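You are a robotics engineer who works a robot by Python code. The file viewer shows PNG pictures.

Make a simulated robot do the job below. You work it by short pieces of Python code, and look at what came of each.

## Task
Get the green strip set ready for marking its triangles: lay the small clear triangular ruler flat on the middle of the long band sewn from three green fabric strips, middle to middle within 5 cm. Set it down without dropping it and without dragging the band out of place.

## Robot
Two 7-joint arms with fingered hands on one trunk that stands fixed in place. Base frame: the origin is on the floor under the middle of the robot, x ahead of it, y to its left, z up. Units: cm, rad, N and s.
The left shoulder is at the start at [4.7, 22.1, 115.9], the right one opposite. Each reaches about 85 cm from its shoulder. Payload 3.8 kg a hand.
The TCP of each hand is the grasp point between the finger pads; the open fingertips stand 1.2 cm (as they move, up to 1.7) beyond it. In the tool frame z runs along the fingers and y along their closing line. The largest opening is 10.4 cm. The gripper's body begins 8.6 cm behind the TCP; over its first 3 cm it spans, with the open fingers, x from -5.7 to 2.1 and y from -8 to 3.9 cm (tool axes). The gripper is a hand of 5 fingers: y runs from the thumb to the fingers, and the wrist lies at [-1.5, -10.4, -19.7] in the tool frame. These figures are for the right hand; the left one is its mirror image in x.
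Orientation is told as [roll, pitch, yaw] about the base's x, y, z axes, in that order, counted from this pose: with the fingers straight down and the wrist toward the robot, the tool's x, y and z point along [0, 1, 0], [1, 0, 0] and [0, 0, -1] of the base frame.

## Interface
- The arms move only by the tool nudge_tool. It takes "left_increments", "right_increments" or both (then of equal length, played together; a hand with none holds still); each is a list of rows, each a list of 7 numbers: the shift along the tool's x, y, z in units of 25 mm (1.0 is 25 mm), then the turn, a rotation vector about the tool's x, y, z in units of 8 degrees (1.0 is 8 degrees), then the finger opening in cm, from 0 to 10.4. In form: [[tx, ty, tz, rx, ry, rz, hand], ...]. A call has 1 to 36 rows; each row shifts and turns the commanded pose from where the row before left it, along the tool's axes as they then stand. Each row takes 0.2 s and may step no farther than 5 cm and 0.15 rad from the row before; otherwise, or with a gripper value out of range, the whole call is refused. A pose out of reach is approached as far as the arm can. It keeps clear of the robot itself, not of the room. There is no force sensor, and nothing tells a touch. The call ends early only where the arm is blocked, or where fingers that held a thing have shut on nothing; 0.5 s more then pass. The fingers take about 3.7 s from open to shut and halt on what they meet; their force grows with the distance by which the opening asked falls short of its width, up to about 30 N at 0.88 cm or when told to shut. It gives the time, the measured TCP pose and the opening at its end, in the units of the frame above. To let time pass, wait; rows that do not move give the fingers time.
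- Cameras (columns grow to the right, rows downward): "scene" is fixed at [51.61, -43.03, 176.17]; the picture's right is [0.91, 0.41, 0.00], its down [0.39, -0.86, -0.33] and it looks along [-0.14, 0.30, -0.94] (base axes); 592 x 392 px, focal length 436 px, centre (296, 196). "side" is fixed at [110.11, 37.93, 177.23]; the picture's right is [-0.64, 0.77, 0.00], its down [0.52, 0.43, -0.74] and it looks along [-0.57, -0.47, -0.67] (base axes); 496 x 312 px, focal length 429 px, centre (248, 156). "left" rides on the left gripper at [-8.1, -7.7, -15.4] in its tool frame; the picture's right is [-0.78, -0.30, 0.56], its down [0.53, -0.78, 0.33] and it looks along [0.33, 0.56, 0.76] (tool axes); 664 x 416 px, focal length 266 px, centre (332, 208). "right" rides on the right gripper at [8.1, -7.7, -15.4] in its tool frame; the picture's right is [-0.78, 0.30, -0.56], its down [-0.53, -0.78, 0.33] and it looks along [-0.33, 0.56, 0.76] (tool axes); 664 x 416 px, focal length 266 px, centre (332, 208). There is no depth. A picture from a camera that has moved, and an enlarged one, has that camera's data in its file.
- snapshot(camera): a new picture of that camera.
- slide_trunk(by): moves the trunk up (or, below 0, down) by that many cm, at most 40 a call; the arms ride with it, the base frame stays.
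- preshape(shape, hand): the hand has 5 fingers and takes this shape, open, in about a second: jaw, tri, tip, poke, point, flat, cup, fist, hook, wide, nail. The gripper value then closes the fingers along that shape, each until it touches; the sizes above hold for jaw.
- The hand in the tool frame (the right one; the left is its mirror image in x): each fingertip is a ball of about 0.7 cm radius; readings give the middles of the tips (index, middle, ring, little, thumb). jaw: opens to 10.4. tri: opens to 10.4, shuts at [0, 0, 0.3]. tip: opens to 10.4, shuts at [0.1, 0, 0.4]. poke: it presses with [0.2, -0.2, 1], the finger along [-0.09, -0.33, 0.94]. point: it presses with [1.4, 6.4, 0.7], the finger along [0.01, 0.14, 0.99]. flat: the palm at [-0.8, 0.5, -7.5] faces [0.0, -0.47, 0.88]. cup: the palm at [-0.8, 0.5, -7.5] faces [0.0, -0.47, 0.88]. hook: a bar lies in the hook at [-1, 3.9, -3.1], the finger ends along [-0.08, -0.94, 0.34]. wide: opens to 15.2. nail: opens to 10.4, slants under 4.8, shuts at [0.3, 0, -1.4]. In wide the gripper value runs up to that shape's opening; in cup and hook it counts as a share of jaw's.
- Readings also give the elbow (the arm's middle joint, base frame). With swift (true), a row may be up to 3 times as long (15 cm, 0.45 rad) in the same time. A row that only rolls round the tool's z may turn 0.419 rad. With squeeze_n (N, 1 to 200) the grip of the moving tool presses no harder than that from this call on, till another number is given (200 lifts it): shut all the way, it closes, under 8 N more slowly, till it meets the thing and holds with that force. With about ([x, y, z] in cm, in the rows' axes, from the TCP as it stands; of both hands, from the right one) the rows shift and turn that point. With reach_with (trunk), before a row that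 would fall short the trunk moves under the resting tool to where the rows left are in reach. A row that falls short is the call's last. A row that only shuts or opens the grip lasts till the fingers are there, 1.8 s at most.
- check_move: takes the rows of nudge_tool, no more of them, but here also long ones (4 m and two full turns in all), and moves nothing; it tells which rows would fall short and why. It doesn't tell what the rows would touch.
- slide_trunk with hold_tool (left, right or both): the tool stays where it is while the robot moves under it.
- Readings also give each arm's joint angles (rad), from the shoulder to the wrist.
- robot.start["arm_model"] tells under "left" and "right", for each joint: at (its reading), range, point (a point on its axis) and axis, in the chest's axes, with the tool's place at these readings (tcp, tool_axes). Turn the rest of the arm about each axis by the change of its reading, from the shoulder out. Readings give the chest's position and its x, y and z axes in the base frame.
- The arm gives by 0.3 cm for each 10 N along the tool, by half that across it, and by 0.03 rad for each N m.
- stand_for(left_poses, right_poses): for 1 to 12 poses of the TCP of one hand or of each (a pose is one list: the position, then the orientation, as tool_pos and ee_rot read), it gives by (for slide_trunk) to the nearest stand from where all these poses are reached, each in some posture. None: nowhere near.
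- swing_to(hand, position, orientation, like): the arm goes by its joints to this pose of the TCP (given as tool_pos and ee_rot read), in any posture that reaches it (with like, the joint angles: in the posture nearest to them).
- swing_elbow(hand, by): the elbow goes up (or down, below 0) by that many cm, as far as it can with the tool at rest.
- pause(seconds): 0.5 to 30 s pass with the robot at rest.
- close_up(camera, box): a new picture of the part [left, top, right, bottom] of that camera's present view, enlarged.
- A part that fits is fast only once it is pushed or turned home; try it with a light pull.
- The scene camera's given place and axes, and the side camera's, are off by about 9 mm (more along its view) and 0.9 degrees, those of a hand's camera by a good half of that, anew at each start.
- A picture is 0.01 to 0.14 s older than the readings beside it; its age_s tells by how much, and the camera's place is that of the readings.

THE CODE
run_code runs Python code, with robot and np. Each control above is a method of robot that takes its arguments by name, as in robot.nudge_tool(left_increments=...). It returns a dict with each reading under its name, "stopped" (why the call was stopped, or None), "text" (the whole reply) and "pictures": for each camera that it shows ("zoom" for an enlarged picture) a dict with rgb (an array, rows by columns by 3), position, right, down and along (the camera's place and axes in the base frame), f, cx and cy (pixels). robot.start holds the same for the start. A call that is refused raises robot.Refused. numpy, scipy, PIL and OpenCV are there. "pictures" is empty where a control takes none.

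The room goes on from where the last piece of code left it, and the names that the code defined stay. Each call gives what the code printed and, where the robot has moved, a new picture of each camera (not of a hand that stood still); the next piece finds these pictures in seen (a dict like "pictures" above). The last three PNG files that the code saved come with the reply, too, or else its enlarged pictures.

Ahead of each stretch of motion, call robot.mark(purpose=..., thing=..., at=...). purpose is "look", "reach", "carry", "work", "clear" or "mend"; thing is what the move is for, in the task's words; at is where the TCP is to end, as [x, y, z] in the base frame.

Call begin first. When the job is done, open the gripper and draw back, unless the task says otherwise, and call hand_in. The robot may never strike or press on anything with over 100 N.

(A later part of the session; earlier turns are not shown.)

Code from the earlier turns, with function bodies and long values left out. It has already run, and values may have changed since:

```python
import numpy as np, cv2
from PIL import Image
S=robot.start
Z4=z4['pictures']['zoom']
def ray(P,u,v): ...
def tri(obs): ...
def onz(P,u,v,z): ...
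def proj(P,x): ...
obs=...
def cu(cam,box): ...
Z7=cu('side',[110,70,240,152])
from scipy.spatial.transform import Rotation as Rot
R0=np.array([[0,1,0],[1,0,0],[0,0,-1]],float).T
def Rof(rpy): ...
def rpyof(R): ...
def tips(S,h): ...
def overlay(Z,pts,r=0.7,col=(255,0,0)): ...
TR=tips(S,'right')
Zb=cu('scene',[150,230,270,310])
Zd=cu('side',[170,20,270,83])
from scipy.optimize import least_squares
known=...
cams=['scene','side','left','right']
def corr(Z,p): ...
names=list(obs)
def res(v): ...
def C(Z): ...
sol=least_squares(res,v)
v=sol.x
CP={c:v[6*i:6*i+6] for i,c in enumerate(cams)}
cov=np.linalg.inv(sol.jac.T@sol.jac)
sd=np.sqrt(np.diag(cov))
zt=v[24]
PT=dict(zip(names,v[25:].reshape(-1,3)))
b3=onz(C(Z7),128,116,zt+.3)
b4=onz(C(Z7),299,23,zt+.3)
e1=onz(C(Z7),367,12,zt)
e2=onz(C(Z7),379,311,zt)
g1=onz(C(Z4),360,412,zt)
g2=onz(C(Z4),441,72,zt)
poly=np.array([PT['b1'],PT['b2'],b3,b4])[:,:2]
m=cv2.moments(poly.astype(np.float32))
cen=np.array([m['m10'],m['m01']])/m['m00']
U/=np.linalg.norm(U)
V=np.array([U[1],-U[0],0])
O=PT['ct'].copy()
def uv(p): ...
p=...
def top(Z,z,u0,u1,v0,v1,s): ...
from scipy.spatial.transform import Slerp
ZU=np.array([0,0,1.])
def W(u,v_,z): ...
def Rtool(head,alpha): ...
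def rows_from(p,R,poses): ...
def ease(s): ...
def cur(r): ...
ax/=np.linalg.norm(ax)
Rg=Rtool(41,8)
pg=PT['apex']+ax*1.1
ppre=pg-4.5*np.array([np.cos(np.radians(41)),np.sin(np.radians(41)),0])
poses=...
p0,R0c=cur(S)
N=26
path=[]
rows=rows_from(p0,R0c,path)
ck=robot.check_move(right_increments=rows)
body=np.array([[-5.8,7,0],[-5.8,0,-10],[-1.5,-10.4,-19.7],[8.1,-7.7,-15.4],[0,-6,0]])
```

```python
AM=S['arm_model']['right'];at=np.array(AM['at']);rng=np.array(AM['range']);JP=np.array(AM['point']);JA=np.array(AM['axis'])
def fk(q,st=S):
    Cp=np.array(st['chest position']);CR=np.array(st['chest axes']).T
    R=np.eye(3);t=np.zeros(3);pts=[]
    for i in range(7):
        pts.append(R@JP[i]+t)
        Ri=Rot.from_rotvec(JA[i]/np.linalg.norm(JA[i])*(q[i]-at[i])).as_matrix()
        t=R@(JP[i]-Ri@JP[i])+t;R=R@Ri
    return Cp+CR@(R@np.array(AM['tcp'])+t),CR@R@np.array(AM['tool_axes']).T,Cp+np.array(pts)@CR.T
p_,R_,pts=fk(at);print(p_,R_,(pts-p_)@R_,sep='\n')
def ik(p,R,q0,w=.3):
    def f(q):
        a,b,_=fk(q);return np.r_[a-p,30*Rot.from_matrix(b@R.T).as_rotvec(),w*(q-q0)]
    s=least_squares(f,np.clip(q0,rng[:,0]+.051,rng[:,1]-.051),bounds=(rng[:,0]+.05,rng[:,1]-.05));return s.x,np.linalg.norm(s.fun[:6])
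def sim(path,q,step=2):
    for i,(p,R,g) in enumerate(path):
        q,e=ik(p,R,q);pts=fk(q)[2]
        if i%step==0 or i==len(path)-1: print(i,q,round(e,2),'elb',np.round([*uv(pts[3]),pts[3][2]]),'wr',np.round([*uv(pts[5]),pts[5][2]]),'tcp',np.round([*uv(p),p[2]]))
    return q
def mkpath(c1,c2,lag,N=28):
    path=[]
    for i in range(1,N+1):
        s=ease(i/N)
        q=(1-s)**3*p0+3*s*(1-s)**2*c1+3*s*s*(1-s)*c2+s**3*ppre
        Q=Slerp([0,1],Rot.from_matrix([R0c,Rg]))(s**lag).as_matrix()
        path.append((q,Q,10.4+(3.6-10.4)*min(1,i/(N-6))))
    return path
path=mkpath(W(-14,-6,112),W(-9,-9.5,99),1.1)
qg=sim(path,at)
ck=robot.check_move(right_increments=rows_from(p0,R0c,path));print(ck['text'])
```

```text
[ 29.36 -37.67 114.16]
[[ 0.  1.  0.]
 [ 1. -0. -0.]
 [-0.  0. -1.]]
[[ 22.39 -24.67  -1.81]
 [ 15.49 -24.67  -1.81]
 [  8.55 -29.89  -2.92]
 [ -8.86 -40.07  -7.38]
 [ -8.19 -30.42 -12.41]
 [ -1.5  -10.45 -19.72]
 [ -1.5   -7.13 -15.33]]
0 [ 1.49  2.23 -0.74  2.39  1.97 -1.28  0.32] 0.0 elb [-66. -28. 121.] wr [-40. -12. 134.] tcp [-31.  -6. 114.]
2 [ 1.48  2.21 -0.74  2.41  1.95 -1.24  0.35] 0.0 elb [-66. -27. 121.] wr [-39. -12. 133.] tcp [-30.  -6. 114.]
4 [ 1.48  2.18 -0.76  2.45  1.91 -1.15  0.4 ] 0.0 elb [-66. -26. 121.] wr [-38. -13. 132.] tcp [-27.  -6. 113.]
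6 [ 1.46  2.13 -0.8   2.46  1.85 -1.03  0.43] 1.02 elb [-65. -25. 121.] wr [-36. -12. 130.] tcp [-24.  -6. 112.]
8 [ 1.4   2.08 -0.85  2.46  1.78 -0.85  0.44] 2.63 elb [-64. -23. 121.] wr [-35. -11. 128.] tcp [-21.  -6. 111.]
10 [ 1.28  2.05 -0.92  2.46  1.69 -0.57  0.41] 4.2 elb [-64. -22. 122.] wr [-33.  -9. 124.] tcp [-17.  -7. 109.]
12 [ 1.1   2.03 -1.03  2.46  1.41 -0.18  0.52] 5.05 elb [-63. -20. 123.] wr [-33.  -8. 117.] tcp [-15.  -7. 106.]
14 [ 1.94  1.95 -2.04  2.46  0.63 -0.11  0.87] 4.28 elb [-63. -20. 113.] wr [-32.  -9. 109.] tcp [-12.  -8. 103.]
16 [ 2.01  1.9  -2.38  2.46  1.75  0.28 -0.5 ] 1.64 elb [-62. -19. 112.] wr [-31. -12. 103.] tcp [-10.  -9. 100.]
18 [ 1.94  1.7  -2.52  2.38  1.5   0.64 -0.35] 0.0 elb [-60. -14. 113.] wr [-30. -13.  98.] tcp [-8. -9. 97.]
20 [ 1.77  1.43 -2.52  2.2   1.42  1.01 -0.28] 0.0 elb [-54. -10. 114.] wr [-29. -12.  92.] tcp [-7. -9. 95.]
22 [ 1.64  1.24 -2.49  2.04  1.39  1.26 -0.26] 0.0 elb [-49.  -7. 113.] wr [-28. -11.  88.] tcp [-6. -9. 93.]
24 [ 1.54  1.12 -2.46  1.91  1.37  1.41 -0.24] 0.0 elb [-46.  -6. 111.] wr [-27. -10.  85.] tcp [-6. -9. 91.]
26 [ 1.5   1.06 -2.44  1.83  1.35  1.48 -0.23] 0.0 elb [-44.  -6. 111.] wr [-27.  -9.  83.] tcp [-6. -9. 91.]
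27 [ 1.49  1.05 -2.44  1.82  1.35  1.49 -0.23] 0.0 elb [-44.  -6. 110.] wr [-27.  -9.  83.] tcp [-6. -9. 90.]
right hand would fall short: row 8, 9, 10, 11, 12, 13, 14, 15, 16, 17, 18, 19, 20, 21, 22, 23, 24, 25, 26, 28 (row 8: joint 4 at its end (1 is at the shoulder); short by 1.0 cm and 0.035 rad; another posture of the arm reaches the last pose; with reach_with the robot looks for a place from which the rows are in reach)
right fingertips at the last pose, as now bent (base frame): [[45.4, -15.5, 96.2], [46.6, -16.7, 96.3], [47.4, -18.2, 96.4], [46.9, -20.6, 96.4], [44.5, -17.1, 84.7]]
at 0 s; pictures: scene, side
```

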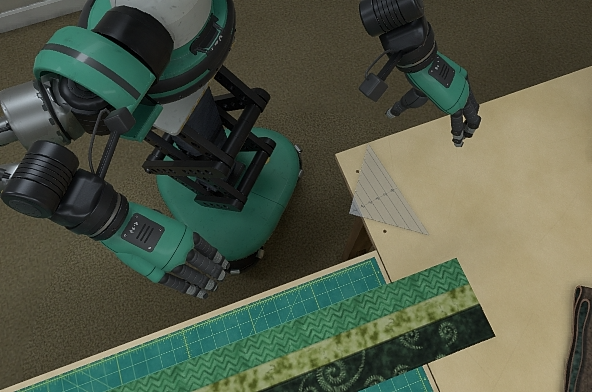

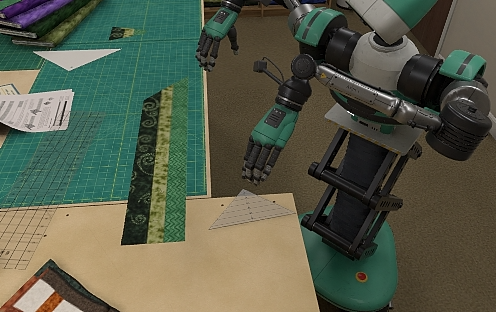

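```python
rs=np.random.RandomState(0)
def sols(p,R,n=80):
    out=[]
    for _ in range(n):
        q0=rs.uniform(rng[:,0],rng[:,1]);q,e=ik(p,R,q0,w=.01)
        if e<.05: out.append(q)
    return out
def show(qs):
    for q in sorted(qs,key=lambda q:(np.sign(q[5]),q[2])):
        pts=fk(q)[2];print(q,'elb',np.round([*uv(pts[3]),pts[3][2]]),np.round(pts[3]),'dq',round(np.abs(q-at).sum(),1))
sg=sols(ppre,Rg,50);show(sg);print()
sp=sols(W(-22,6.5,92),Rtool(-57,30),40);show(sp)
```

```text
[ 1.2   1.16 -2.07  1.82 -1.93 -1.35  2.95] elb [-48.  -8. 108.] [ 16. -48. 108.] dq 9.9
[ 1.2   1.16 -2.07  1.82 -1.93 -1.35  2.95] elb [-48.  -8. 108.] [ 16. -48. 108.] dq 9.9
[ 1.2   1.16 -2.07  1.82 -1.93 -1.35  2.95] elb [-48.  -8. 108.] [ 16. -48. 108.] dq 9.9
[ 1.2   1.16 -2.07  1.82 -1.93 -1.35  2.95] elb [-48.  -8. 108.] [ 16. -48. 108.] dq 9.9
[-0.05  0.96 -0.52  1.82 -2.59 -0.92 -2.95] elb [-55. -18.  98.] [  4. -45.  98.] dq 11.8
[-0.05  0.96 -0.52  1.82 -2.59 -0.92 -2.95] elb [-55. -18.  98.] [  4. -45.  98.] dq 11.8
[-0.05  0.96 -0.52  1.82 -2.59 -0.92 -2.95] elb [-55. -18.  98.] [  4. -45.  98.] dq 11.8
[-0.05  0.96 -0.52  1.82 -2.59 -0.92 -2.95] elb [-55. -18.  98.] [  4. -45.  98.] dq 11.8
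[-0.15  0.82 -0.34  1.82 -2.81 -0.87 -2.79] elb [-55. -21.  95.] [  2. -43.  95.] dq 12.3
[-0.15  0.82 -0.34  1.82 -2.81 -0.87 -2.79] elb [-55. -21.  95.] [  2. -43.  95.] dq 12.3
[-0.15  0.82 -0.34  1.82 -2.81 -0.87 -2.79] elb [-55. -21.  95.] [  2. -43.  95.] dq 12.3
[-0.15  0.82 -0.34  1.82 -2.81 -0.87 -2.79] elb [-55. -21.  95.] [  2. -43.  95.] dq 12.3
[-0.15  0.82 -0.34  1.82 -2.81 -0.87 -2.79] elb [-55. -21.  95.] [  2. -43.  95.] dq 12.3
[-0.18  0.01  0.26  1.82  2.27 -1.08 -1.93] elb [-43. -38.  87.] [ -1. -23.  87.] dq 8.2
[-0.14 -0.13  0.36  1.82  2.12 -1.18 -1.85] elb [-39. -39.  87.] [ -0. -20.  87.] dq 8.1
[-0.13 -0.15  0.38  1.82  2.09 -1.2  -1.84] elb [-39. -40.  87.] [  0. -19.  87.] dq 8.0
[-0.07 -0.28  0.49  1.82  1.96 -1.32 -1.78] elb [-35. -41.  88.] [  2. -15.  88.] dq 8.0
[-0.02 -0.35  0.56  1.82  1.89 -1.39 -1.75] elb [-33. -41.  88.] [  3. -14.  88.] dq 8.2
[-0.02 -0.35  0.56  1.82  1.89 -1.39 -1.75] elb [-33. -41.  88.] [  3. -14.  88.] dq 8.2
[-0.02 -0.35  0.56  1.82  1.89 -1.39 -1.75] elb [-33. -41.  88.] [  3. -14.  88.] dq 8.2
[-0.02 -0.35  0.56  1.82  1.89 -1.39 -1.75] elb [-33. -41.  88.] [  3. -14.  88.] dq 8.2
[ 1.1   1.18 -1.94  1.82  1.17  1.31 -0.17] elb [-49.  -8. 107.] [ 15. -48. 107.] dq 7.1
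[ 1.08  1.18 -1.92  1.82  1.17  1.31 -0.17] elb [-49.  -8. 107.] [ 15. -48. 107.] dq 7.1
[ 0.66  1.2  -1.43  1.82  1.02  1.18 -0.1 ] elb [-51. -10. 105.] [ 12. -48. 105.] dq 7.0
[ 0.61  1.19 -1.37  1.82  1.    1.17 -0.09] elb [-51. -11. 104.] [ 11. -48. 104.] dq 7.0
[ 0.24  1.13 -0.92  1.82  0.83  1.05  0.01] elb [-53. -14. 102.] [  8. -48. 102.] dq 6.9
[ 0.18  1.1  -0.84  1.82  0.78  1.03  0.03] elb [-54. -14. 101.] [  7. -47. 101.] dq 6.9
[ 0.15  1.09 -0.8   1.82  0.76  1.02  0.04] elb [-54. -15. 101.] [  7. -47. 101.] dq 6.9
[ 0.15  1.09 -0.8   1.82  0.76  1.02  0.05] elb [-54. -15. 101.] [  7. -47. 101.] dq 6.9
[-0.05  0.95 -0.51  1.82  0.54  0.92  0.2 ] elb [-55. -18.  98.] [  4. -45.  98.] dq 7.4
[-0.2   0.09  0.21  1.82 -0.77  1.02  1.15] elb [-45. -36.  88.] [ -2. -25.  88.] dq 11.2
[-0.02 -0.35  0.56  1.82 -1.25  1.39  1.39] elb [-33. -41.  88.] [  3. -14.  88.] dq 12.9

[ 0.39  1.05 -0.92  2.14 -0.82 -1.96  1.71] elb [-51. -13. 101.] [ 11. -46. 101.] dq 7.6
[ 0.39  1.05 -0.92  2.14 -0.82 -1.96  1.71] elb [-51. -13. 101.] [ 11. -46. 101.] dq 7.6
[ 0.39  1.05 -0.92  2.14 -0.82 -1.96  1.71] elb [-51. -13. 101.] [ 11. -46. 101.] dq 7.6
[ 0.39  1.05 -0.92  2.14 -0.82 -1.96  1.71] elb [-51. -13. 101.] [ 11. -46. 101.] dq 7.6
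[ 0.39  1.05 -0.92  2.14 -0.82 -1.96  1.71] elb [-51. -13. 101.] [ 11. -46. 101.] dq 7.6
[ 0.39  1.05 -0.92  2.14 -0.82 -1.96  1.71] elb [-51. -13. 101.] [ 11. -46. 101.] dq 7.6
[ 0.39  1.05 -0.92  2.14 -0.82 -1.96  1.71] elb [-51. -13. 101.] [ 11. -46. 101.] dq 7.6
[ 0.01  0.76 -0.45  2.14 -1.1  -1.68  1.51] elb [-51. -20.  94.] [  5. -41.  94.] dq 8.1
[-0.09  0.57 -0.3   2.14 -1.22 -1.51  1.44] elb [-50. -25.  91.] [  2. -37.  91.] dq 8.4
[-0.12  0.48 -0.25  2.14 -1.28 -1.43  1.41] elb [-49. -27.  90.] [  1. -35.  90.] dq 8.6
[-0.14  0.39 -0.19  2.14 -1.33 -1.35  1.39] elb [-48. -30.  89.] [  0. -33.  89.] dq 8.7
[-0.16  0.26 -0.13  2.14 -1.41 -1.23  1.36] elb [-47. -33.  88.] [ -1. -29.  88.] dq 9.0
[-0.16  0.23 -0.12  2.14 -1.42 -1.21  1.36] elb [-46. -33.  88.] [ -1. -29.  88.] dq 9.0
[-0.17  0.22 -0.11  2.14 -1.43 -1.19  1.36] elb [-46. -34.  88.] [ -1. -28.  88.] dq 9.1
[-0.18 -0.07  0.02  2.14 -1.6  -0.93  1.34] elb [-41. -40.  87.] [ -1. -20.  87.] dq 9.9
[-0.18 -0.09  0.02  2.14 -1.61 -0.92  1.34] elb [-40. -40.  87.] [ -1. -20.  87.] dq 10.0
[-0.16 -0.35  0.14  2.14 -1.8  -0.68  1.38] elb [-34. -44.  89.] [ -0. -13.  89.] dq 10.8
[ 0.39  1.05 -0.92  2.14  2.32  1.96 -1.43] elb [-51. -13. 101.] [ 11. -46. 101.] dq 8.0
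[-0.02  0.72 -0.41  2.14  2.01  1.64 -1.65] elb [-51. -21.  93.] [  4. -41.  93.] dq 8.5
[-0.16  0.24 -0.12  2.14  1.73  1.22 -1.78] elb [-46. -33.  88.] [ -1. -29.  88.] dq 9.3
[-0.16 -0.35  0.15  2.14  1.34  0.68 -1.76] elb [-34. -44.  89.] [ -0. -13.  89.] dq 10.0
[-0.16 -0.35  0.15  2.14  1.34  0.68 -1.76] elb [-34. -44.  89.] [ -0. -13.  89.] dq 10.0
at 0 s; pictures: none, as the robot has not moved
```

```python
body=np.array([[-5.8,7.4,1],[2.4,7.4,1],[-5.8,0,-10],[-5.5,-10.4,-19.7],[8.1,-7.7,-15.4],[0,-6.8,1]])
def jsim(qa,qb):
    for s in np.linspace(0,1,11):
        q=qa+(qb-qa)*s;p,R,pts=fk(q)
        print(round(s,1),'tcp',np.round([*uv(p),p[2]]),[np.round([*uv(x),x[2]],0).astype(int).tolist() for x in p+body@R.T],'z',R[:,2])
for P_,R_ in [(ppre,Rg),(W(-12,-11,97),Rtool(40,18))]:
  for ql in ([-0.1,0.8,-0.36,1.82,0.35,0.88,0.33],[0.15,1.09,-0.8,1.82,0.76,1.02,0.04]):
    qb,e=ik(P_,R_,np.array(ql),w=.05);print(qb,e);jsim(at,qb)
print(uv(S['left_tool_pos']),uv(S['pictures']['left']['position']))
```

```text
[-0.14  0.83 -0.36  1.82  0.35  0.87  0.33] 8.29286839375619e-06
0.0 tcp [-31.  -6. 114.] [[-30, 4, 113], [-24, -2, 113], [-35, -1, 124], [-43, -9, 134], [-31, -17, 130], [-36, -10, 113]] z [ 0. -0. -1.]
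0.1 tcp [-26.  -1. 114.] [[-24, 8, 115], [-18, 2, 114], [-30, 2, 124], [-39, -6, 132], [-28, -14, 128], [-31, -5, 112]] z [ 0.15 -0.03 -0.99]
0.2 tcp [-19.   3. 114.] [[-17, 11, 115], [-12, 5, 115], [-25, 5, 124], [-35, -3, 130], [-24, -12, 125], [-25, -1, 111]] z [ 0.3  -0.01 -0.95]
0.3 tcp [-14.   4. 112.] [[-10, 13, 115], [-6, 6, 114], [-20, 7, 122], [-31, 0, 126], [-21, -10, 122], [-19, 2, 109]] z [ 0.43  0.06 -0.9 ]
0.4 tcp [ -8.   5. 110.] [[-4, 13, 114], [-1, 5, 114], [-15, 8, 119], [-28, 2, 121], [-19, -9, 118], [-13, 3, 106]] z [ 0.54  0.16 -0.83]
0.5 tcp [ -4.   5. 108.] [[0, 12, 113], [2, 4, 112], [-12, 8, 116], [-26, 3, 116], [-17, -8, 114], [-8, 4, 103]] z [ 0.62  0.28 -0.73]
0.6 tcp [ -2.   3. 105.] [[2, 10, 111], [4, 2, 110], [-10, 7, 112], [-24, 4, 109], [-16, -8, 108], [-5, 3, 99]] z [ 0.68  0.4  -0.62]
0.7 tcp [ -0.   1. 102.] [[3, 8, 108], [4, 0, 108], [-10, 6, 107], [-23, 3, 103], [-16, -9, 103], [-3, 1, 96]] z [ 0.72  0.49 -0.49]
0.8 tcp [-1. -1. 98.] [[2, 5, 105], [3, -3, 105], [-11, 3, 102], [-23, 1, 96], [-17, -11, 97], [-2, -1, 92]] z [ 0.74  0.57 -0.37]
0.9 tcp [-3. -5. 94.] [[0, 1, 101], [0, -7, 101], [-13, 0, 97], [-25, -1, 89], [-19, -15, 91], [-3, -5, 88]] z [ 0.75  0.62 -0.25]
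1.0 tcp [-6. -9. 90.] [[-4, -3, 98], [-3, -12, 98], [-16, -4, 92], [-27, -5, 83], [-21, -19, 85], [-5, -9, 84]] z [ 0.75  0.65 -0.14]
[ 0.15  1.09 -0.8   1.82  0.76  1.02  0.05] 9.136606651725432e-07
0.0 tcp [-31.  -6. 114.] [[-30, 4, 113], [-24, -2, 113], [-35, -1, 124], [-43, -9, 134], [-31, -17, 130], [-36, -10, 113]] z [ 0. -0. -1.]
0.1 tcp [-26.  -1. 114.] [[-24, 8, 114], [-19, 2, 114], [-31, 2, 124], [-40, -5, 132], [-28, -14, 128], [-31, -5, 112]] z [ 0.14 -0.   -0.99]
0.2 tcp [-21.   2. 113.] [[-18, 11, 114], [-13, 5, 114], [-26, 5, 123], [-36, -2, 129], [-26, -11, 125], [-26, -1, 110]] z [ 0.27  0.03 -0.96]
0.3 tcp [-16.   5. 111.] [[-12, 13, 113], [-8, 6, 113], [-22, 8, 120], [-34, 1, 125], [-23, -9, 122], [-21, 2, 107]] z [ 0.4   0.08 -0.91]
0.4 tcp [-11.   6. 109.] [[-7, 14, 112], [-4, 6, 112], [-18, 9, 118], [-31, 3, 120], [-21, -8, 117], [-16, 4, 104]] z [ 0.5   0.16 -0.85]
0.5 tcp [ -8.   6. 106.] [[-3, 13, 110], [-1, 6, 110], [-15, 9, 114], [-29, 4, 115], [-20, -7, 113], [-12, 5, 101]] z [ 0.59  0.25 -0.77]
0.6 tcp [ -5.   5. 103.] [[-1, 12, 108], [1, 4, 108], [-13, 8, 110], [-27, 5, 109], [-19, -7, 107], [-9, 4, 97]] z [ 0.66  0.35 -0.67]
0.7 tcp [-3.  3. 99.] [[1, 9, 105], [2, 1, 105], [-12, 7, 105], [-26, 4, 102], [-18, -9, 101], [-6, 2, 93]] z [ 0.7   0.44 -0.56]
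0.8 tcp [-3. -0. 96.] [[1, 6, 103], [2, -2, 102], [-12, 4, 101], [-25, 2, 95], [-19, -11, 96], [-5, -1, 90]] z [ 0.73  0.53 -0.43]
0.9 tcp [-3. -5. 93.] [[-1, 1, 100], [0, -7, 100], [-14, 0, 96], [-26, -1, 89], [-20, -14, 90], [-5, -5, 86]] z [ 0.75  0.6  -0.29]
1.0 tcp [-6. -9. 90.] [[-4, -3, 98], [-3, -12, 98], [-16, -4, 92], [-27, -5, 83], [-21, -19, 85], [-5, -9, 84]] z [ 0.75  0.65 -0.14]
[-0.74  0.93  0.25  2.25  0.31  0.63  0.49] 0.0002562066898939853
0.0 tcp [-31.  -6. 114.] [[-30, 4, 113], [-24, -2, 113], [-35, -1, 124], [-43, -9, 134], [-31, -17, 130], [-36, -10, 113]] z [ 0. -0. -1.]
0.1 tcp [-25.  -2. 113.] [[-23, 7, 114], [-18, 0, 113], [-29, 1, 124], [-37, -7, 132], [-27, -15, 127], [-31, -6, 112]] z [ 0.11 -0.08 -0.99]
0.2 tcp [-19.  -1. 112.] [[-15, 8, 113], [-11, 1, 112], [-23, 2, 122], [-33, -5, 129], [-23, -15, 124], [-25, -4, 109]] z [ 0.23 -0.07 -0.97]
0.3 tcp [-13.  -1. 110.] [[-8, 7, 112], [-5, -1, 111], [-17, 2, 120], [-29, -4, 126], [-20, -15, 121], [-18, -3, 107]] z [ 0.34  0.01 -0.94]
0.4 tcp [ -7.  -3. 108.] [[-2, 5, 111], [0, -3, 110], [-13, 1, 117], [-26, -3, 121], [-18, -15, 117], [-13, -4, 104]] z [ 0.43  0.15 -0.89]
0.5 tcp [ -4.  -5. 106.] [[2, 2, 110], [3, -6, 110], [-11, 0, 115], [-24, -3, 116], [-17, -16, 114], [-9, -5, 101]] z [ 0.5   0.31 -0.81]
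0.6 tcp [ -2.  -7. 105.] [[3, 0, 110], [4, -8, 110], [-10, -1, 112], [-24, -3, 111], [-18, -16, 110], [-6, -7, 99]] z [ 0.55  0.45 -0.7 ]
0.7 tcp [ -2.  -8. 104.] [[3, -2, 109], [3, -10, 109], [-11, -2, 109], [-25, -4, 106], [-19, -17, 107], [-5, -8, 98]] z [ 0.6   0.56 -0.57]
0.8 tcp [ -4.  -9. 102.] [[0, -2, 108], [0, -11, 108], [-13, -3, 106], [-27, -4, 101], [-21, -18, 103], [-6, -9, 96]] z [ 0.65  0.61 -0.45]
0.9 tcp [ -7. -10. 100.] [[-4, -3, 106], [-4, -11, 106], [-17, -4, 103], [-30, -6, 97], [-24, -19, 98], [-9, -10, 93]] z [ 0.69  0.62 -0.36]
1.0 tcp [-12. -11.  97.] [[-9, -5, 104], [-9, -13, 104], [-22, -6, 100], [-34, -7, 93], [-28, -21, 94], [-13, -11, 90]] z [ 0.73  0.61 -0.31]
[ 0.13  1.67 -0.92  2.25  1.15  1.08 -0.14] 0.00017615489631059324
0.0 tcp [-31.  -6. 114.] [[-30, 4, 113], [-24, -2, 113], [-35, -1, 124], [-43, -9, 134], [-31, -17, 130], [-36, -10, 113]] z [ 0. -0. -1.]
0.1 tcp [-27.  -3. 113.] [[-25, 7, 113], [-20, 0, 113], [-31, 1, 123], [-40, -6, 131], [-29, -15, 127], [-32, -7, 111]] z [ 0.11 -0.   -0.99]
0.2 tcp [-23.  -0. 111.] [[-20, 9, 112], [-15, 2, 111], [-28, 3, 121], [-37, -4, 128], [-27, -13, 124], [-28, -4, 109]] z [ 0.21  0.01 -0.98]
0.3 tcp [-19.   1. 109.] [[-15, 10, 110], [-11, 2, 110], [-24, 4, 119], [-35, -2, 124], [-26, -12, 121], [-24, -2, 106]] z [ 0.31  0.05 -0.95]
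0.4 tcp [-15.   1. 107.] [[-11, 9, 109], [-8, 2, 109], [-21, 5, 116], [-34, -1, 120], [-24, -12, 117], [-21, -1, 103]] z [ 0.41  0.11 -0.91]
0.5 tcp [-13.   1. 104.] [[-8, 8, 108], [-5, 0, 107], [-19, 4, 113], [-32, -1, 116], [-24, -12, 113], [-18, -1, 100]] z [ 0.49  0.19 -0.85]
0.6 tcp [-11.  -1. 102.] [[-6, 6, 106], [-4, -2, 106], [-18, 3, 110], [-32, -1, 111], [-24, -13, 109], [-15, -1, 97]] z [ 0.56  0.28 -0.78]
0.7 tcp [ -9.  -3. 100.] [[-5, 4, 105], [-3, -4, 105], [-17, 1, 107], [-31, -1, 106], [-24, -14, 105], [-13, -3, 94]] z [ 0.62  0.38 -0.69]
0.8 tcp [-9. -5. 99.] [[-5, 1, 104], [-4, -7, 104], [-18, -1, 105], [-32, -3, 102], [-25, -16, 101], [-12, -5, 92]] z [ 0.66  0.48 -0.58]
0.9 tcp [-10.  -8.  98.] [[-6, -2, 104], [-6, -10, 104], [-20, -3, 102], [-33, -5, 97], [-26, -18, 97], [-12, -8, 91]] z [ 0.7   0.56 -0.45]
1.0 tcp [-12. -11.  97.] [[-9, -5, 104], [-9, -13, 104], [-22, -6, 100], [-34, -7, 93], [-28, -21, 94], [-13, -11, 90]] z [ 0.73  0.61 -0.31]
[ 10.62 -12.66] [ -0.61 -12.28]
at 0 s; pictures: none, as the robot has not moved
```

```python
for P_,R_ in [(W(-13,-12,98),Rtool(40,16))]:
  for ql in ([-0.4,1.3,-0.25,2.3,0.7,0.7,0.2],[-0.1,1.55,-0.65,2.3,1.0,.9,0.0]):
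    qb,e=ik(P_,R_,np.array(ql),w=.05);print(qb,e,fk(qb)[2][3]);jsim(at,qb)
```

```text
[-0.9   1.06  0.31  2.28  0.57  0.74  0.26] 0.00023824778618755969 [ -5.27 -48.17 106.64]
0.0 tcp [-31.  -6. 114.] [[-30, 4, 113], [-24, -2, 113], [-35, -1, 124], [-43, -9, 134], [-31, -17, 130], [-36, -10, 113]] z [ 0. -0. -1.]
0.1 tcp [-25.  -3. 113.] [[-23, 6, 113], [-18, 0, 112], [-29, 1, 123], [-37, -7, 132], [-27, -16, 127], [-31, -7, 111]] z [ 0.1  -0.08 -0.99]
0.2 tcp [-19.  -2. 111.] [[-15, 7, 112], [-11, 0, 111], [-23, 2, 122], [-33, -5, 129], [-23, -15, 124], [-25, -4, 109]] z [ 0.21 -0.07 -0.98]
0.3 tcp [-13.  -2. 109.] [[-8, 6, 110], [-5, -2, 109], [-17, 1, 119], [-29, -4, 125], [-21, -15, 120], [-19, -4, 106]] z [ 0.31  0.01 -0.95]
0.4 tcp [ -8.  -4. 106.] [[-2, 3, 109], [0, -5, 108], [-13, 0, 116], [-26, -4, 121], [-19, -16, 116], [-14, -5, 103]] z [ 0.39  0.15 -0.91]
0.5 tcp [ -4.  -6. 105.] [[2, 0, 108], [3, -8, 108], [-11, -2, 113], [-24, -3, 116], [-18, -16, 113], [-10, -7, 100]] z [ 0.45  0.31 -0.83]
0.6 tcp [ -3.  -8. 103.] [[3, -2, 108], [3, -10, 108], [-10, -3, 111], [-24, -4, 111], [-19, -17, 109], [-7, -8, 98]] z [ 0.51  0.46 -0.73]
0.7 tcp [ -3. -10. 102.] [[2, -4, 107], [2, -12, 108], [-11, -4, 108], [-25, -4, 106], [-20, -18, 106], [-6, -10, 96]] z [ 0.56  0.57 -0.6 ]
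0.8 tcp [ -5. -10. 101.] [[-1, -4, 107], [0, -12, 107], [-14, -5, 106], [-27, -5, 101], [-22, -19, 102], [-7, -11, 95]] z [ 0.62  0.63 -0.47]
0.9 tcp [ -8. -11. 100.] [[-5, -5, 106], [-5, -13, 106], [-18, -5, 103], [-31, -7, 97], [-25, -20, 98], [-10, -11, 93]] z [ 0.68  0.64 -0.36]
1.0 tcp [-13. -12.  98.] [[-11, -6, 105], [-10, -14, 105], [-23, -7, 101], [-35, -8, 93], [-29, -22, 95], [-14, -12, 91]] z [ 0.74  0.62 -0.28]
[-0.07  1.73 -0.76  2.28  1.18  1.19 -0.18] 8.493334774725171e-05 [  7.33 -51.33 118.16]
0.0 tcp [-31.  -6. 114.] [[-30, 4, 113], [-24, -2, 113], [-35, -1, 124], [-43, -9, 134], [-31, -17, 130], [-36, -10, 113]] z [ 0. -0. -1.]
0.1 tcp [-27.  -3. 113.] [[-25, 7, 113], [-20, 0, 112], [-31, 1, 123], [-40, -6, 131], [-29, -15, 127], [-32, -7, 111]] z [ 0.11 -0.01 -0.99]
0.2 tcp [-23.  -0. 111.] [[-19, 8, 112], [-15, 2, 111], [-27, 3, 121], [-37, -4, 128], [-27, -14, 124], [-28, -4, 108]] z [ 0.21 -0.   -0.98]
0.3 tcp [-19.   1. 109.] [[-15, 9, 110], [-11, 2, 110], [-24, 4, 118], [-35, -3, 124], [-25, -13, 120], [-24, -2, 106]] z [ 0.32  0.04 -0.95]
0.4 tcp [-15.   1. 106.] [[-10, 9, 109], [-7, 1, 108], [-21, 4, 116], [-33, -2, 120], [-24, -12, 116], [-21, -1, 103]] z [ 0.41  0.1  -0.91]
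0.5 tcp [-12.  -0. 104.] [[-7, 7, 107], [-5, -1, 107], [-19, 3, 113], [-32, -1, 116], [-24, -13, 112], [-17, -1, 100]] z [ 0.49  0.19 -0.85]
0.6 tcp [-10.  -2. 102.] [[-5, 5, 106], [-3, -3, 105], [-17, 2, 110], [-31, -1, 111], [-24, -13, 108], [-15, -2, 97]] z [ 0.56  0.29 -0.77]
0.7 tcp [ -9.  -4. 100.] [[-4, 2, 105], [-3, -6, 105], [-17, 0, 107], [-31, -2, 106], [-25, -15, 104], [-13, -4, 94]] z [ 0.62  0.4  -0.68]
0.8 tcp [-9. -7. 99.] [[-5, -1, 105], [-4, -9, 104], [-18, -2, 105], [-32, -4, 102], [-26, -17, 101], [-12, -7, 93]] z [ 0.66  0.5  -0.56]
0.9 tcp [-11.  -9.  98.] [[-7, -4, 105], [-6, -12, 104], [-20, -5, 103], [-33, -6, 97], [-27, -19, 97], [-13, -9, 92]] z [ 0.7   0.57 -0.43]
1.0 tcp [-13. -12.  98.] [[-11, -6, 105], [-10, -14, 105], [-23, -7, 101], [-35, -8, 93], [-29, -22, 95], [-14, -12, 91]] z [ 0.74  0.62 -0.28]
at 0 s; pictures: none, as the robot has not moved
```

```python
P1,R1=W(-13,-12,98),Rtool(40,16)
qb,e=ik(P1,R1,np.array([-0.4,1.6,-0.4,2.28,1.05,1.05,-0.05]),w=.05);print(qb,e)
fl=lambda a:[float(x) for x in a]
robot.mark(purpose='reach',thing='small clear triangular ruler',at=fl(pg))
r=robot.swing_to(hand='right',position=fl(P1),orientation=fl(rpyof(R1)),like=fl(qb));print(r['text'])
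def seg(p,R,q,Q,g0,g1,N,c=None):
    out=[];sl=Slerp([0,1],Rot.from_matrix([R,Q]))
    for i in range(1,N+1):
        s=ease(i/N)
        x=p+(q-p)*s if c is None else (1-s)**2*p+2*s*(1-s)*c+s*s*q
        out.append((x,sl(s).as_matrix(),g0+(g1-g0)*i/N))
    return out
p,R=cur(r)
if r['stopped'] is None and np.linalg.norm(p-P1)<1:
    path=seg(p,R,ppre,Rg,3.6,3.6,12,c=W(-10,-11,91.5))
    sim(path,np.array(r['right_joint angles']),3)
    rows=rows_from(p,R,path);ck=robot.check_move(right_increments=rows);print(ck['text'])
    if 'fall short' not in ck['text']:
        r=robot.nudge_tool(right_increments=rows);print(r['text'])
```

```text
[-0.31  1.79 -0.55  2.28  1.23  1.25 -0.21] 0.00011107870325788125
Traceback (most recent call last):
  File "code15", line 6, in <module>
    r=robot.swing_to(hand='right',position=fl(P1),orientation=fl(rpyof(R1)),like=fl(qb));print(r['text'])
Refused: it found no way there; nothing moved
at 0 s; pictures: scene, side
```

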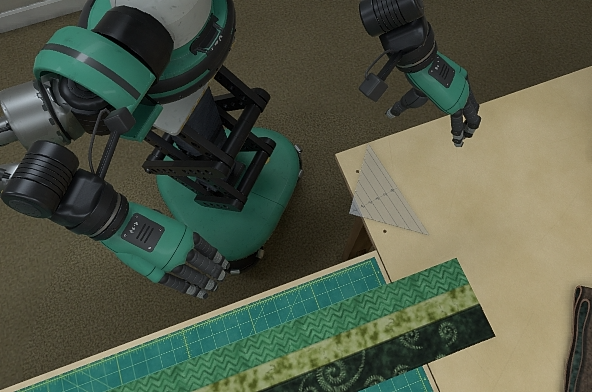

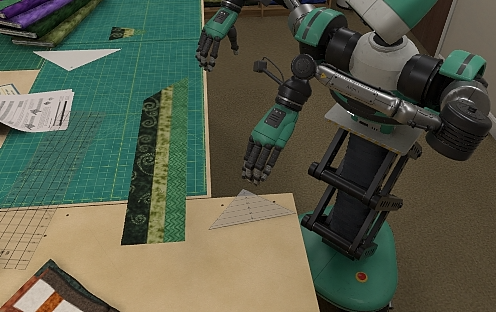

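```python
def jpath(qa,qb,N):
    out=[]
    for i in range(1,N+1):
        p,R,_=fk(qa+(qb-qa)*i/N);out.append((p,Rot.from_matrix(R).as_matrix(),3.6))
    return out
for ql in ([-0.31,1.79,-0.55,2.28,1.23,1.25,-0.21],[-0.9,1.06,0.31,2.28,0.57,0.74,0.26],[0.8,1.7,-1.6,2.28,1.3,1.,-0.2]):
    qb,e=ik(P1,R1,np.array(ql),w=.05)
    path=jpath(at,qb,16)+seg(P1,R1,ppre,Rg,3.6,3.6,6,c=W(-10,-11,91.5))+[(pg,Rg,3.6),(pg+[0,0,7],Rg,0),(W(-12,-2,99),Rtool(-8,14),0),(W(-22,6.5,97),Rtool(-57,20),0),(W(-22,6.5,92),Rtool(-57,30),0),(W(-22,3,92),Rtool(-57,50),0)]
    print(qb,robot.check_move(right_increments=rows_from(p0,R0c,path))['text'])
print(robot.stand_for(right_poses=[fl([*P1,*rpyof(R1)])])['text'])
```

```text
Traceback (most recent call last):
  File "code16", line 9, in <module>
    path=jpath(at,qb,16)+seg(P1,R1,ppre,Rg,3.6,3.6,6,c=W(-10,-11,91.5))+[(pg,Rg,3.6),(pg+[0,0,7],Rg,0),(W(-12,-2,99),Rtool(-8,14),0),(W(-22,6.5,97),Rtool(-57,20),0),(W(-22,6.5,92),Rtool(-57,30),0),(W(-22,3,92),Rtool(-57,50),0)]
                         ^^^
NameError: name 'seg' is not defined
at 0 s; pictures: none, as the robot has not moved
```

```python
def seg(p,R,q,Q,g0,g1,N,c=None):
    out=[];sl=Slerp([0,1],Rot.from_matrix([R,Q]))
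    for i in range(1,N+1):
        s=ease(i/N)
        x=p+(q-p)*s if c is None else (1-s)**2*p+2*s*(1-s)*c+s*s*q
        out.append((x,sl(s).as_matrix(),g0+(g1-g0)*i/N))
    return out
tail=[(pg,Rg,3.6),(pg+[0,0,7],Rg,0),(W(-12,-2,99),Rtool(-8,14),0),(W(-22,6.5,97),Rtool(-57,20),0),(W(-22,6.5,92),Rtool(-57,30),0),(W(-22,3,92),Rtool(-57,50),0)]
for ql in ([-0.31,1.79,-0.55,2.28,1.23,1.25,-0.21],[-0.9,1.06,0.31,2.28,0.57,0.74,0.26],[0.8,1.7,-1.6,2.28,1.3,1.,-0.2]):
    qb,e=ik(P1,R1,np.array(ql),w=.05)
    path=jpath(at,qb,16)+seg(P1,R1,ppre,Rg,3.6,3.6,6,c=W(-10,-11,91.5))+tail
    print(qb,robot.check_move(right_increments=rows_from(p0,R0c,path))['text'])
print(robot.stand_for(right_poses=[fl([*P1,*rpyof(R1)])])['text'])
```

```text
[-0.31  1.79 -0.55  2.28  1.23  1.25 -0.2 ] every row is in reach
right fingertips at the last pose, as now bent (base frame): [[45.1, -40.6, 95.6], [43.7, -41.7, 95.6], [42.2, -42.4, 95.9], [40.2, -42.1, 97.2], [39.7, -33.4, 88.1]]
[-0.9   1.06  0.31  2.28  0.57  0.74  0.26] every row is in reach
right fingertips at the last pose, as now bent (base frame): [[45.1, -40.6, 95.6], [43.7, -41.7, 95.6], [42.2, -42.4, 95.9], [40.2, -42.0, 97.2], [39.7, -33.4, 88.2]]
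[ 0.8   1.68 -1.59  2.28  1.09  1.09 -0.13] every row is in reach
right fingertips at the last pose, as now bent (base frame): [[45.1, -40.6, 95.6], [43.7, -41.7, 95.6], [42.2, -42.4, 95.9], [40.2, -42.1, 97.2], [39.7, -33.4, 88.1]]
by: 0.0
at 0 s; pictures: scene, side
```

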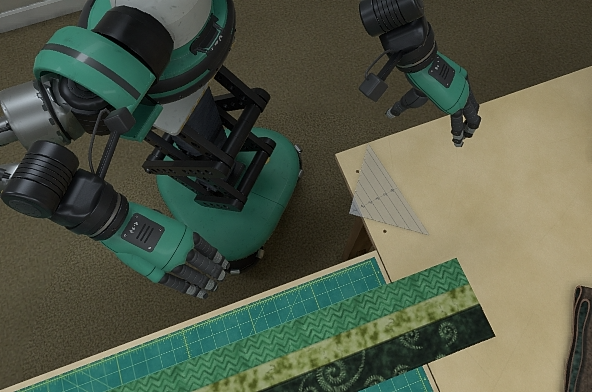

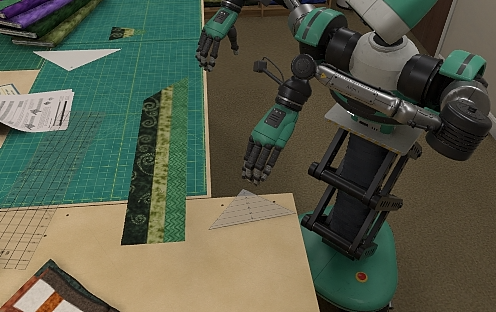

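```python
wt=np.array([-1.5,-10.45,-19.72])
w0=p0+R0c@wt;w3=ppre+Rg@wt
def appr(N=28,c1=W(-31,-1.5,123),c2=W(-31,-8,103)):
    out=[];sl=Slerp([0,1],Rot.from_matrix([R0c,Rg]))
    for i in range(1,N+1):
        s=ease(i/N);Q=sl(s).as_matrix()
        w=(1-s)**3*w0+3*s*(1-s)**2*c1+3*s*s*(1-s)*c2+s**3*w3
        out.append((w-Q@wt,Q,max(3.0,10.4-0.45*i)))
    return out
path=appr()
sim(path,at)
for q,Q,g in path[12::2]: print([np.round([*uv(x),x[2]],0).astype(int).tolist() for x in q+body@Q.T],g)
print(robot.check_move(right_increments=rows_from(p0,R0c,path+tail))['text'])
print(np.abs(np.array(rows_from(p0,R0c,path))).max(0))
```

```text
0 [ 1.49  2.23 -0.74  2.39  1.97 -1.28  0.32] 0.0 elb [-66. -28. 121.] wr [-40. -12. 134.] tcp [-31.  -5. 114.]
2 [ 1.48  2.2  -0.77  2.39  1.93 -1.21  0.33] 0.0 elb [-66. -27. 121.] wr [-39. -11. 133.] tcp [-30.  -4. 113.]
4 [ 1.46  2.14 -0.83  2.39  1.86 -1.09  0.35] 0.0 elb [-65. -25. 121.] wr [-38. -10. 131.] tcp [-27.  -3. 113.]
6 [ 1.43  2.09 -0.92  2.39  1.76 -0.91  0.37] 0.0 elb [-65. -23. 121.] wr [-36.  -8. 128.] tcp [-23.  -1. 111.]
8 [ 1.4   2.03 -1.02  2.39  1.62 -0.69  0.41] 0.0 elb [-64. -22. 121.] wr [-35.  -7. 124.] tcp [-20.   0. 110.]
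10 [ 1.37  1.97 -1.15  2.39  1.41 -0.44  0.5 ] 0.0 elb [-63. -20. 120.] wr [-33.  -6. 120.] tcp [-16.   1. 108.]
12 [ 1.5   1.9  -1.44  2.39  0.96 -0.24  0.77] 0.01 elb [-63. -18. 118.] wr [-32.  -6. 115.] tcp [-13.   1. 105.]
14 [ 2.15  1.89 -2.21  2.36  0.43 -0.13  1.04] 0.02 elb [-62. -18. 111.] wr [-31.  -6. 109.] tcp [-10.  -1. 103.]
16 [ 2.25  1.83 -2.52  2.31 -1.52 -0.25  2.84] 0.07 elb [-61. -16. 111.] wr [-30.  -7. 103.] tcp [ -8.  -2. 100.]
18 [ 1.99  1.59 -2.5   2.22 -1.68 -0.68  2.95] 0.23 elb [-57. -12. 114.] wr [-29.  -8.  97.] tcp [-7. -4. 98.]
20 [ 1.82  1.38 -2.52  2.1  -1.72 -1.02  2.95] 0.08 elb [-53.  -9. 114.] wr [-28.  -9.  92.] tcp [-6. -6. 95.]
22 [ 1.67  1.22 -2.5   1.99 -1.75 -1.27  2.93] 0.0 elb [-49.  -7. 113.] wr [-28.  -9.  88.] tcp [-6. -8. 93.]
24 [ 1.56  1.11 -2.47  1.89 -1.77 -1.42  2.92] 0.0 elb [-46.  -6. 112.] wr [-27.  -9.  85.] tcp [-6. -9. 91.]
26 [ 1.51  1.05 -2.46  1.83 -1.78 -1.49  2.91] 0.0 elb [-44.  -6. 111.] wr [-27.  -9.  83.] tcp [-6. -9. 91.]
27 [ 1.5   1.05 -2.46  1.82 -1.78 -1.5   2.91] 0.0 elb [-44.  -6. 110.] wr [-27.  -9.  83.] tcp [-6. -9. 90.]
[[-10, 9, 108], [-6, 2, 109], [-21, 4, 112], [-34, -3, 114], [-23, -13, 114], [-17, -2, 100]] 4.55
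[[-7, 8, 107], [-4, 0, 108], [-19, 3, 109], [-32, -3, 108], [-23, -13, 109], [-14, -3, 97]] 3.6500000000000004
[[-5, 5, 105], [-3, -2, 106], [-18, 2, 105], [-31, -3, 103], [-22, -15, 104], [-11, -4, 94]] 3.0
[[-4, 3, 103], [-3, -5, 104], [-17, 0, 102], [-30, -4, 97], [-22, -16, 99], [-9, -5, 91]] 3.0
[[-4, 1, 101], [-3, -7, 102], [-17, -2, 98], [-29, -5, 92], [-22, -17, 94], [-8, -7, 89]] 3.0
[[-4, -1, 100], [-3, -9, 100], [-16, -3, 95], [-28, -5, 88], [-22, -18, 90], [-7, -8, 86]] 3.0
[[-4, -3, 98], [-3, -11, 99], [-16, -4, 93], [-27, -5, 85], [-21, -18, 87], [-6, -9, 85]] 3.0
[[-4, -3, 98], [-3, -12, 98], [-16, -4, 92], [-27, -5, 83], [-21, -19, 85], [-6, -9, 84]] 3.0
every row is in reach
right fingertips at the last pose, as now bent (base frame): [[45.1, -40.7, 95.6], [43.7, -41.7, 95.6], [42.2, -42.4, 95.9], [40.2, -42.1, 97.2], [39.7, -33.4, 88.2]]
[0.38 0.7  0.69 0.52 0.2  0.23 9.95]
at 0 s; pictures: scene, side
```

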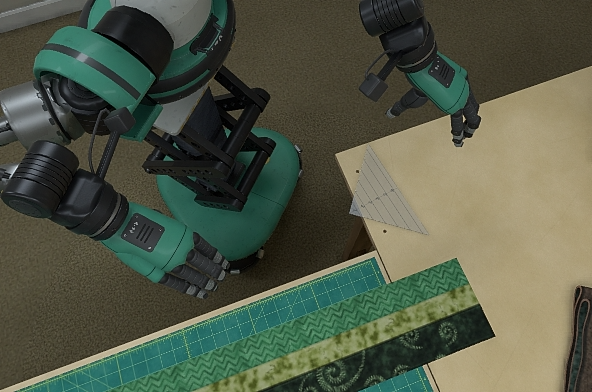

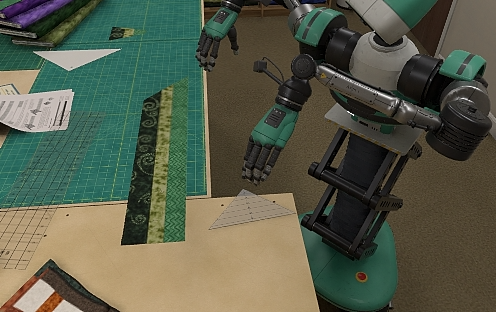

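```python
HD=37
Rg=Rtool(HD,8);fw=np.array([np.cos(np.radians(HD)),np.sin(np.radians(HD)),0])
lf=np.cross(ZU,ax)
pg=PT['apex']+ax*1.1+lf*0.5;pg[2]=90.45
ppre=pg-4.0*fw
w3=ppre+Rg@wt
path=appr(c1=W(-30,-1.5,123),c2=W(-29,-10,103))
tail[0]=(pg,Rg,3);tail[1]=(pg+[0,0,7],Rg,0)
t=robot.check_move(right_increments=rows_from(p0,R0c,path+tail))['text'];print(t)
print([np.round([*uv(q+Q@wt),(q+Q@wt)[2]]).tolist() for q,Q,g in path[14::2]])
if t.startswith('every row'):
    robot.mark(purpose='reach',thing='small clear triangular ruler',at=fl(pg))
    r=robot.nudge_tool(right_increments=rows_from(p0,R0c,path));print(r['text'])
    print(ppre,rpyof(Rg))
```

```text
every row is in reach
right fingertips at the last pose, as now bent (base frame): [[45.1, -40.7, 95.6], [43.8, -41.7, 95.6], [42.2, -42.4, 95.9], [40.2, -42.1, 97.2], [39.7, -33.4, 88.2]]
[[-30.0, -8.0, 109.0], [-29.0, -9.0, 103.0], [-28.0, -10.0, 97.0], [-27.0, -10.0, 92.0], [-27.0, -11.0, 88.0], [-26.0, -11.0, 85.0], [-26.0, -12.0, 83.0]]
clock: 6.0
left_tool_pos: [54.02, -2.99, 112.07]
left_ee_rot: [-0.001, -0.002, 0.0]
left_finger_gap: 10.39
left_shape: jaw
left_fingertips: [[-0.58, 5.84, 0.29], [1.01, 5.97, 0.45], [2.9, 5.95, -0.07], [4.32, 5.74, -1.94], [-0.01, -5.88, 0.26]]
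left_joint angles: [1.962, 0.316, -1.424, 1.567, 1.208, -1.59, 1.222]
left_elbow: [32.34, 28.55, 123.57]
right_tool_pos: [44.69, -15.65, 90.55]
right_ee_rot: [-0.004, -1.426, 0.651]
right_finger_gap: 3.06
right_shape: jaw
right_fingertips: [[0.62, 2.2, 0.49], [-1.07, 2.12, 0.32], [-2.67, 2.3, 0.08], [-4.31, 2.51, -1.15], [0.0, -2.31, 0.27]]
right_joint angles: [1.302, 1.117, -2.21, 1.878, -1.812, -1.401, 2.822]
right_elbow: [17.79, -47.28, 108.27]
right joints allow a turn about the tool's z of: [0.349, -1.745]
trunk travel left (down, up): [-23.6, 22.0]
chest position: [0.77, -0.08, 116.39]
chest axes: [[0.9917, 0.0, -0.1284], [0.0, 1.0, 0.0], [0.1284, 0.0, 0.9917]]
[ 44.7  -15.84  90.45] [ 0.   -1.43  0.65]
at 6 s; pictures: scene, right, side
```

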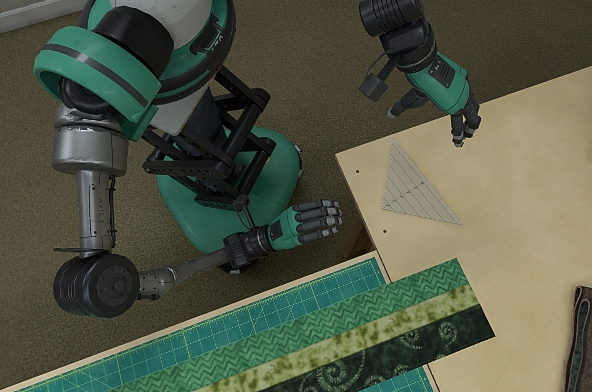

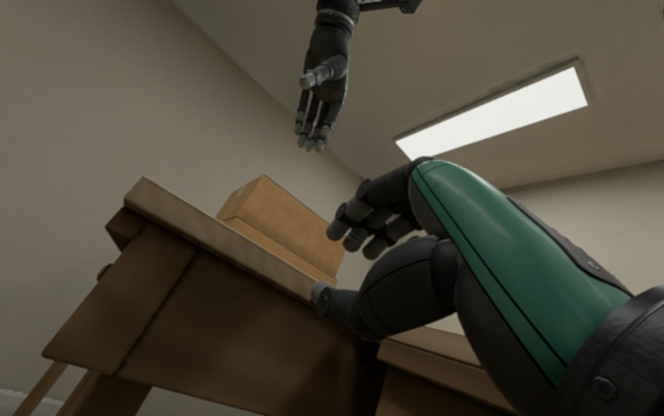

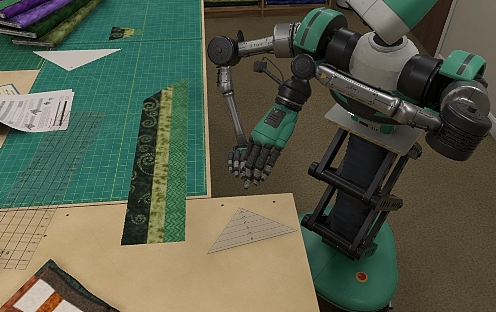

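```python
for q,Q,g in path[14:]:
    x=q+Q@np.array([0,-g/2-.8,1.0]);print(np.round([*uv(x),x[2]],1),end=' ')
def cuc(cam,box):
    Z=cu(cam,box);Z['cam']=cam;return C(Z)
Y1=cuc('scene',[300,120,480,240]);Y2=cuc('side',[190,180,320,262]);Y3=cuc('left',[330,150,590,380])
```

```text
[-10.3  -1.6 100.2] [-8.9 -2.3 99.1] [-7.8 -3.1 97.8] [-7.  -4.  96.5] [-6.3 -5.  95.2] [-5.7 -5.9 93.9] [-5.3 -6.8 92.7] [-5.  -7.6 91.6] [-4.8 -8.3 90.6] [-4.6 -8.9 89.7] [-4.5 -9.4 89. ] [-4.4 -9.8 88.5] [ -4.4 -10.   88.2] [ -4.4 -10.1  88. ]
at 6 s; pictures: 039_zoom.png, 040_zoom.png, 041_zoom.png
```

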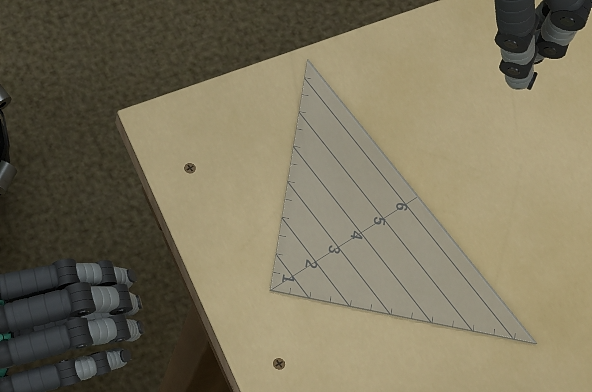

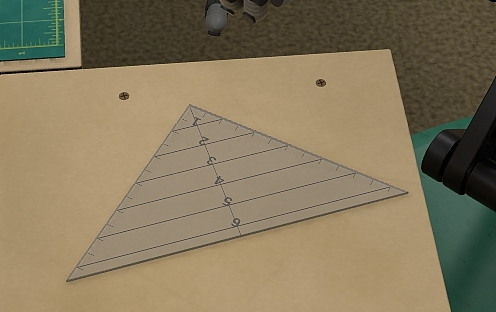

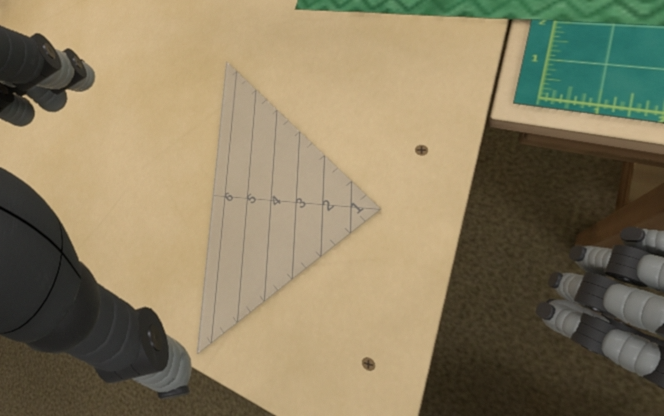

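```python
o2={'apex':[(Y1,270,291),(Y2,190,104),(Y3,382,210)],'cA':[(Y1,307.5,58.5),(Y2,408.5,192),(Y3,197,353.5)],'cB':[(Y1,537,343),(Y2,66,280.5),(Y3,227,62)],
'scr1':[(Y1,190,168),(Y2,321,82.5),(Y3,368.5,364)],'scr2':[(Y1,279,363.5),(Y2,124,96),(Y3,421.5,150)]}
P2={}
for k,o in o2.items():
    P2[k],e=tri(o);print(k,P2[k],uv(P2[k]),e)
ax2=(P2['cA']+P2['cB'])/2-P2['apex'];print(np.degrees(np.arctan2(ax2[1],ax2[0])))
TR=tips(r,'right');print(TR)
Y4=cuc('right',[100,160,440,373]);Y5=cuc('left',[540,230,664,370]);Y6=cuc('side',[215,155,295,205]);Y7=cuc('scene',[285,185,385,251])
print(proj(Y4,PT['tcorner']),proj(Y4,PT['ct']),proj(Y4,W(.2,-10,zt)))
Image.fromarray(overlay(Y4,list(TR)+list(tips(r,'left')))).resize((1328,832),Image.BICUBIC).save('a.png')
Image.fromarray(overlay(Y5,TR)).save('b.png')
Image.fromarray(np.hstack([overlay(Y6,TR),overlay(Y7,TR)[40:352]])).save('c.png')
```

```text
apex [ 53.33 -10.97  90.4 ] [ 4.49 -7.5 ] [0.05, 0.03, 0.03]
cA [49.86  5.24 90.5 ] [ 13.51 -21.4 ] [0.05, 0.01, 0.04]
cB [69.51 -7.41 90.46] [18.44  1.44] [0.0, 0.0, 0.0]
scr1 [45.69 -5.21 90.25] [  3.17 -16.97] [0.03, 0.01, 0.02]
scr2 [ 55.6  -15.11  90.23] [ 3.16 -2.96] [0.03, 0.01, 0.02]
57.26673409656747
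[[ 44.96 -14.67  92.66]
 [ 45.83 -16.13  92.6 ]
 [ 46.63 -17.53  92.82]
 [ 46.67 -19.56  93.2 ]
 [ 44.64 -15.69  88.23]]
[83.11 28.21] [529.99 296.94] [379.07 206.19]
at 6 s; pictures: a.png, b.png, c.png
```

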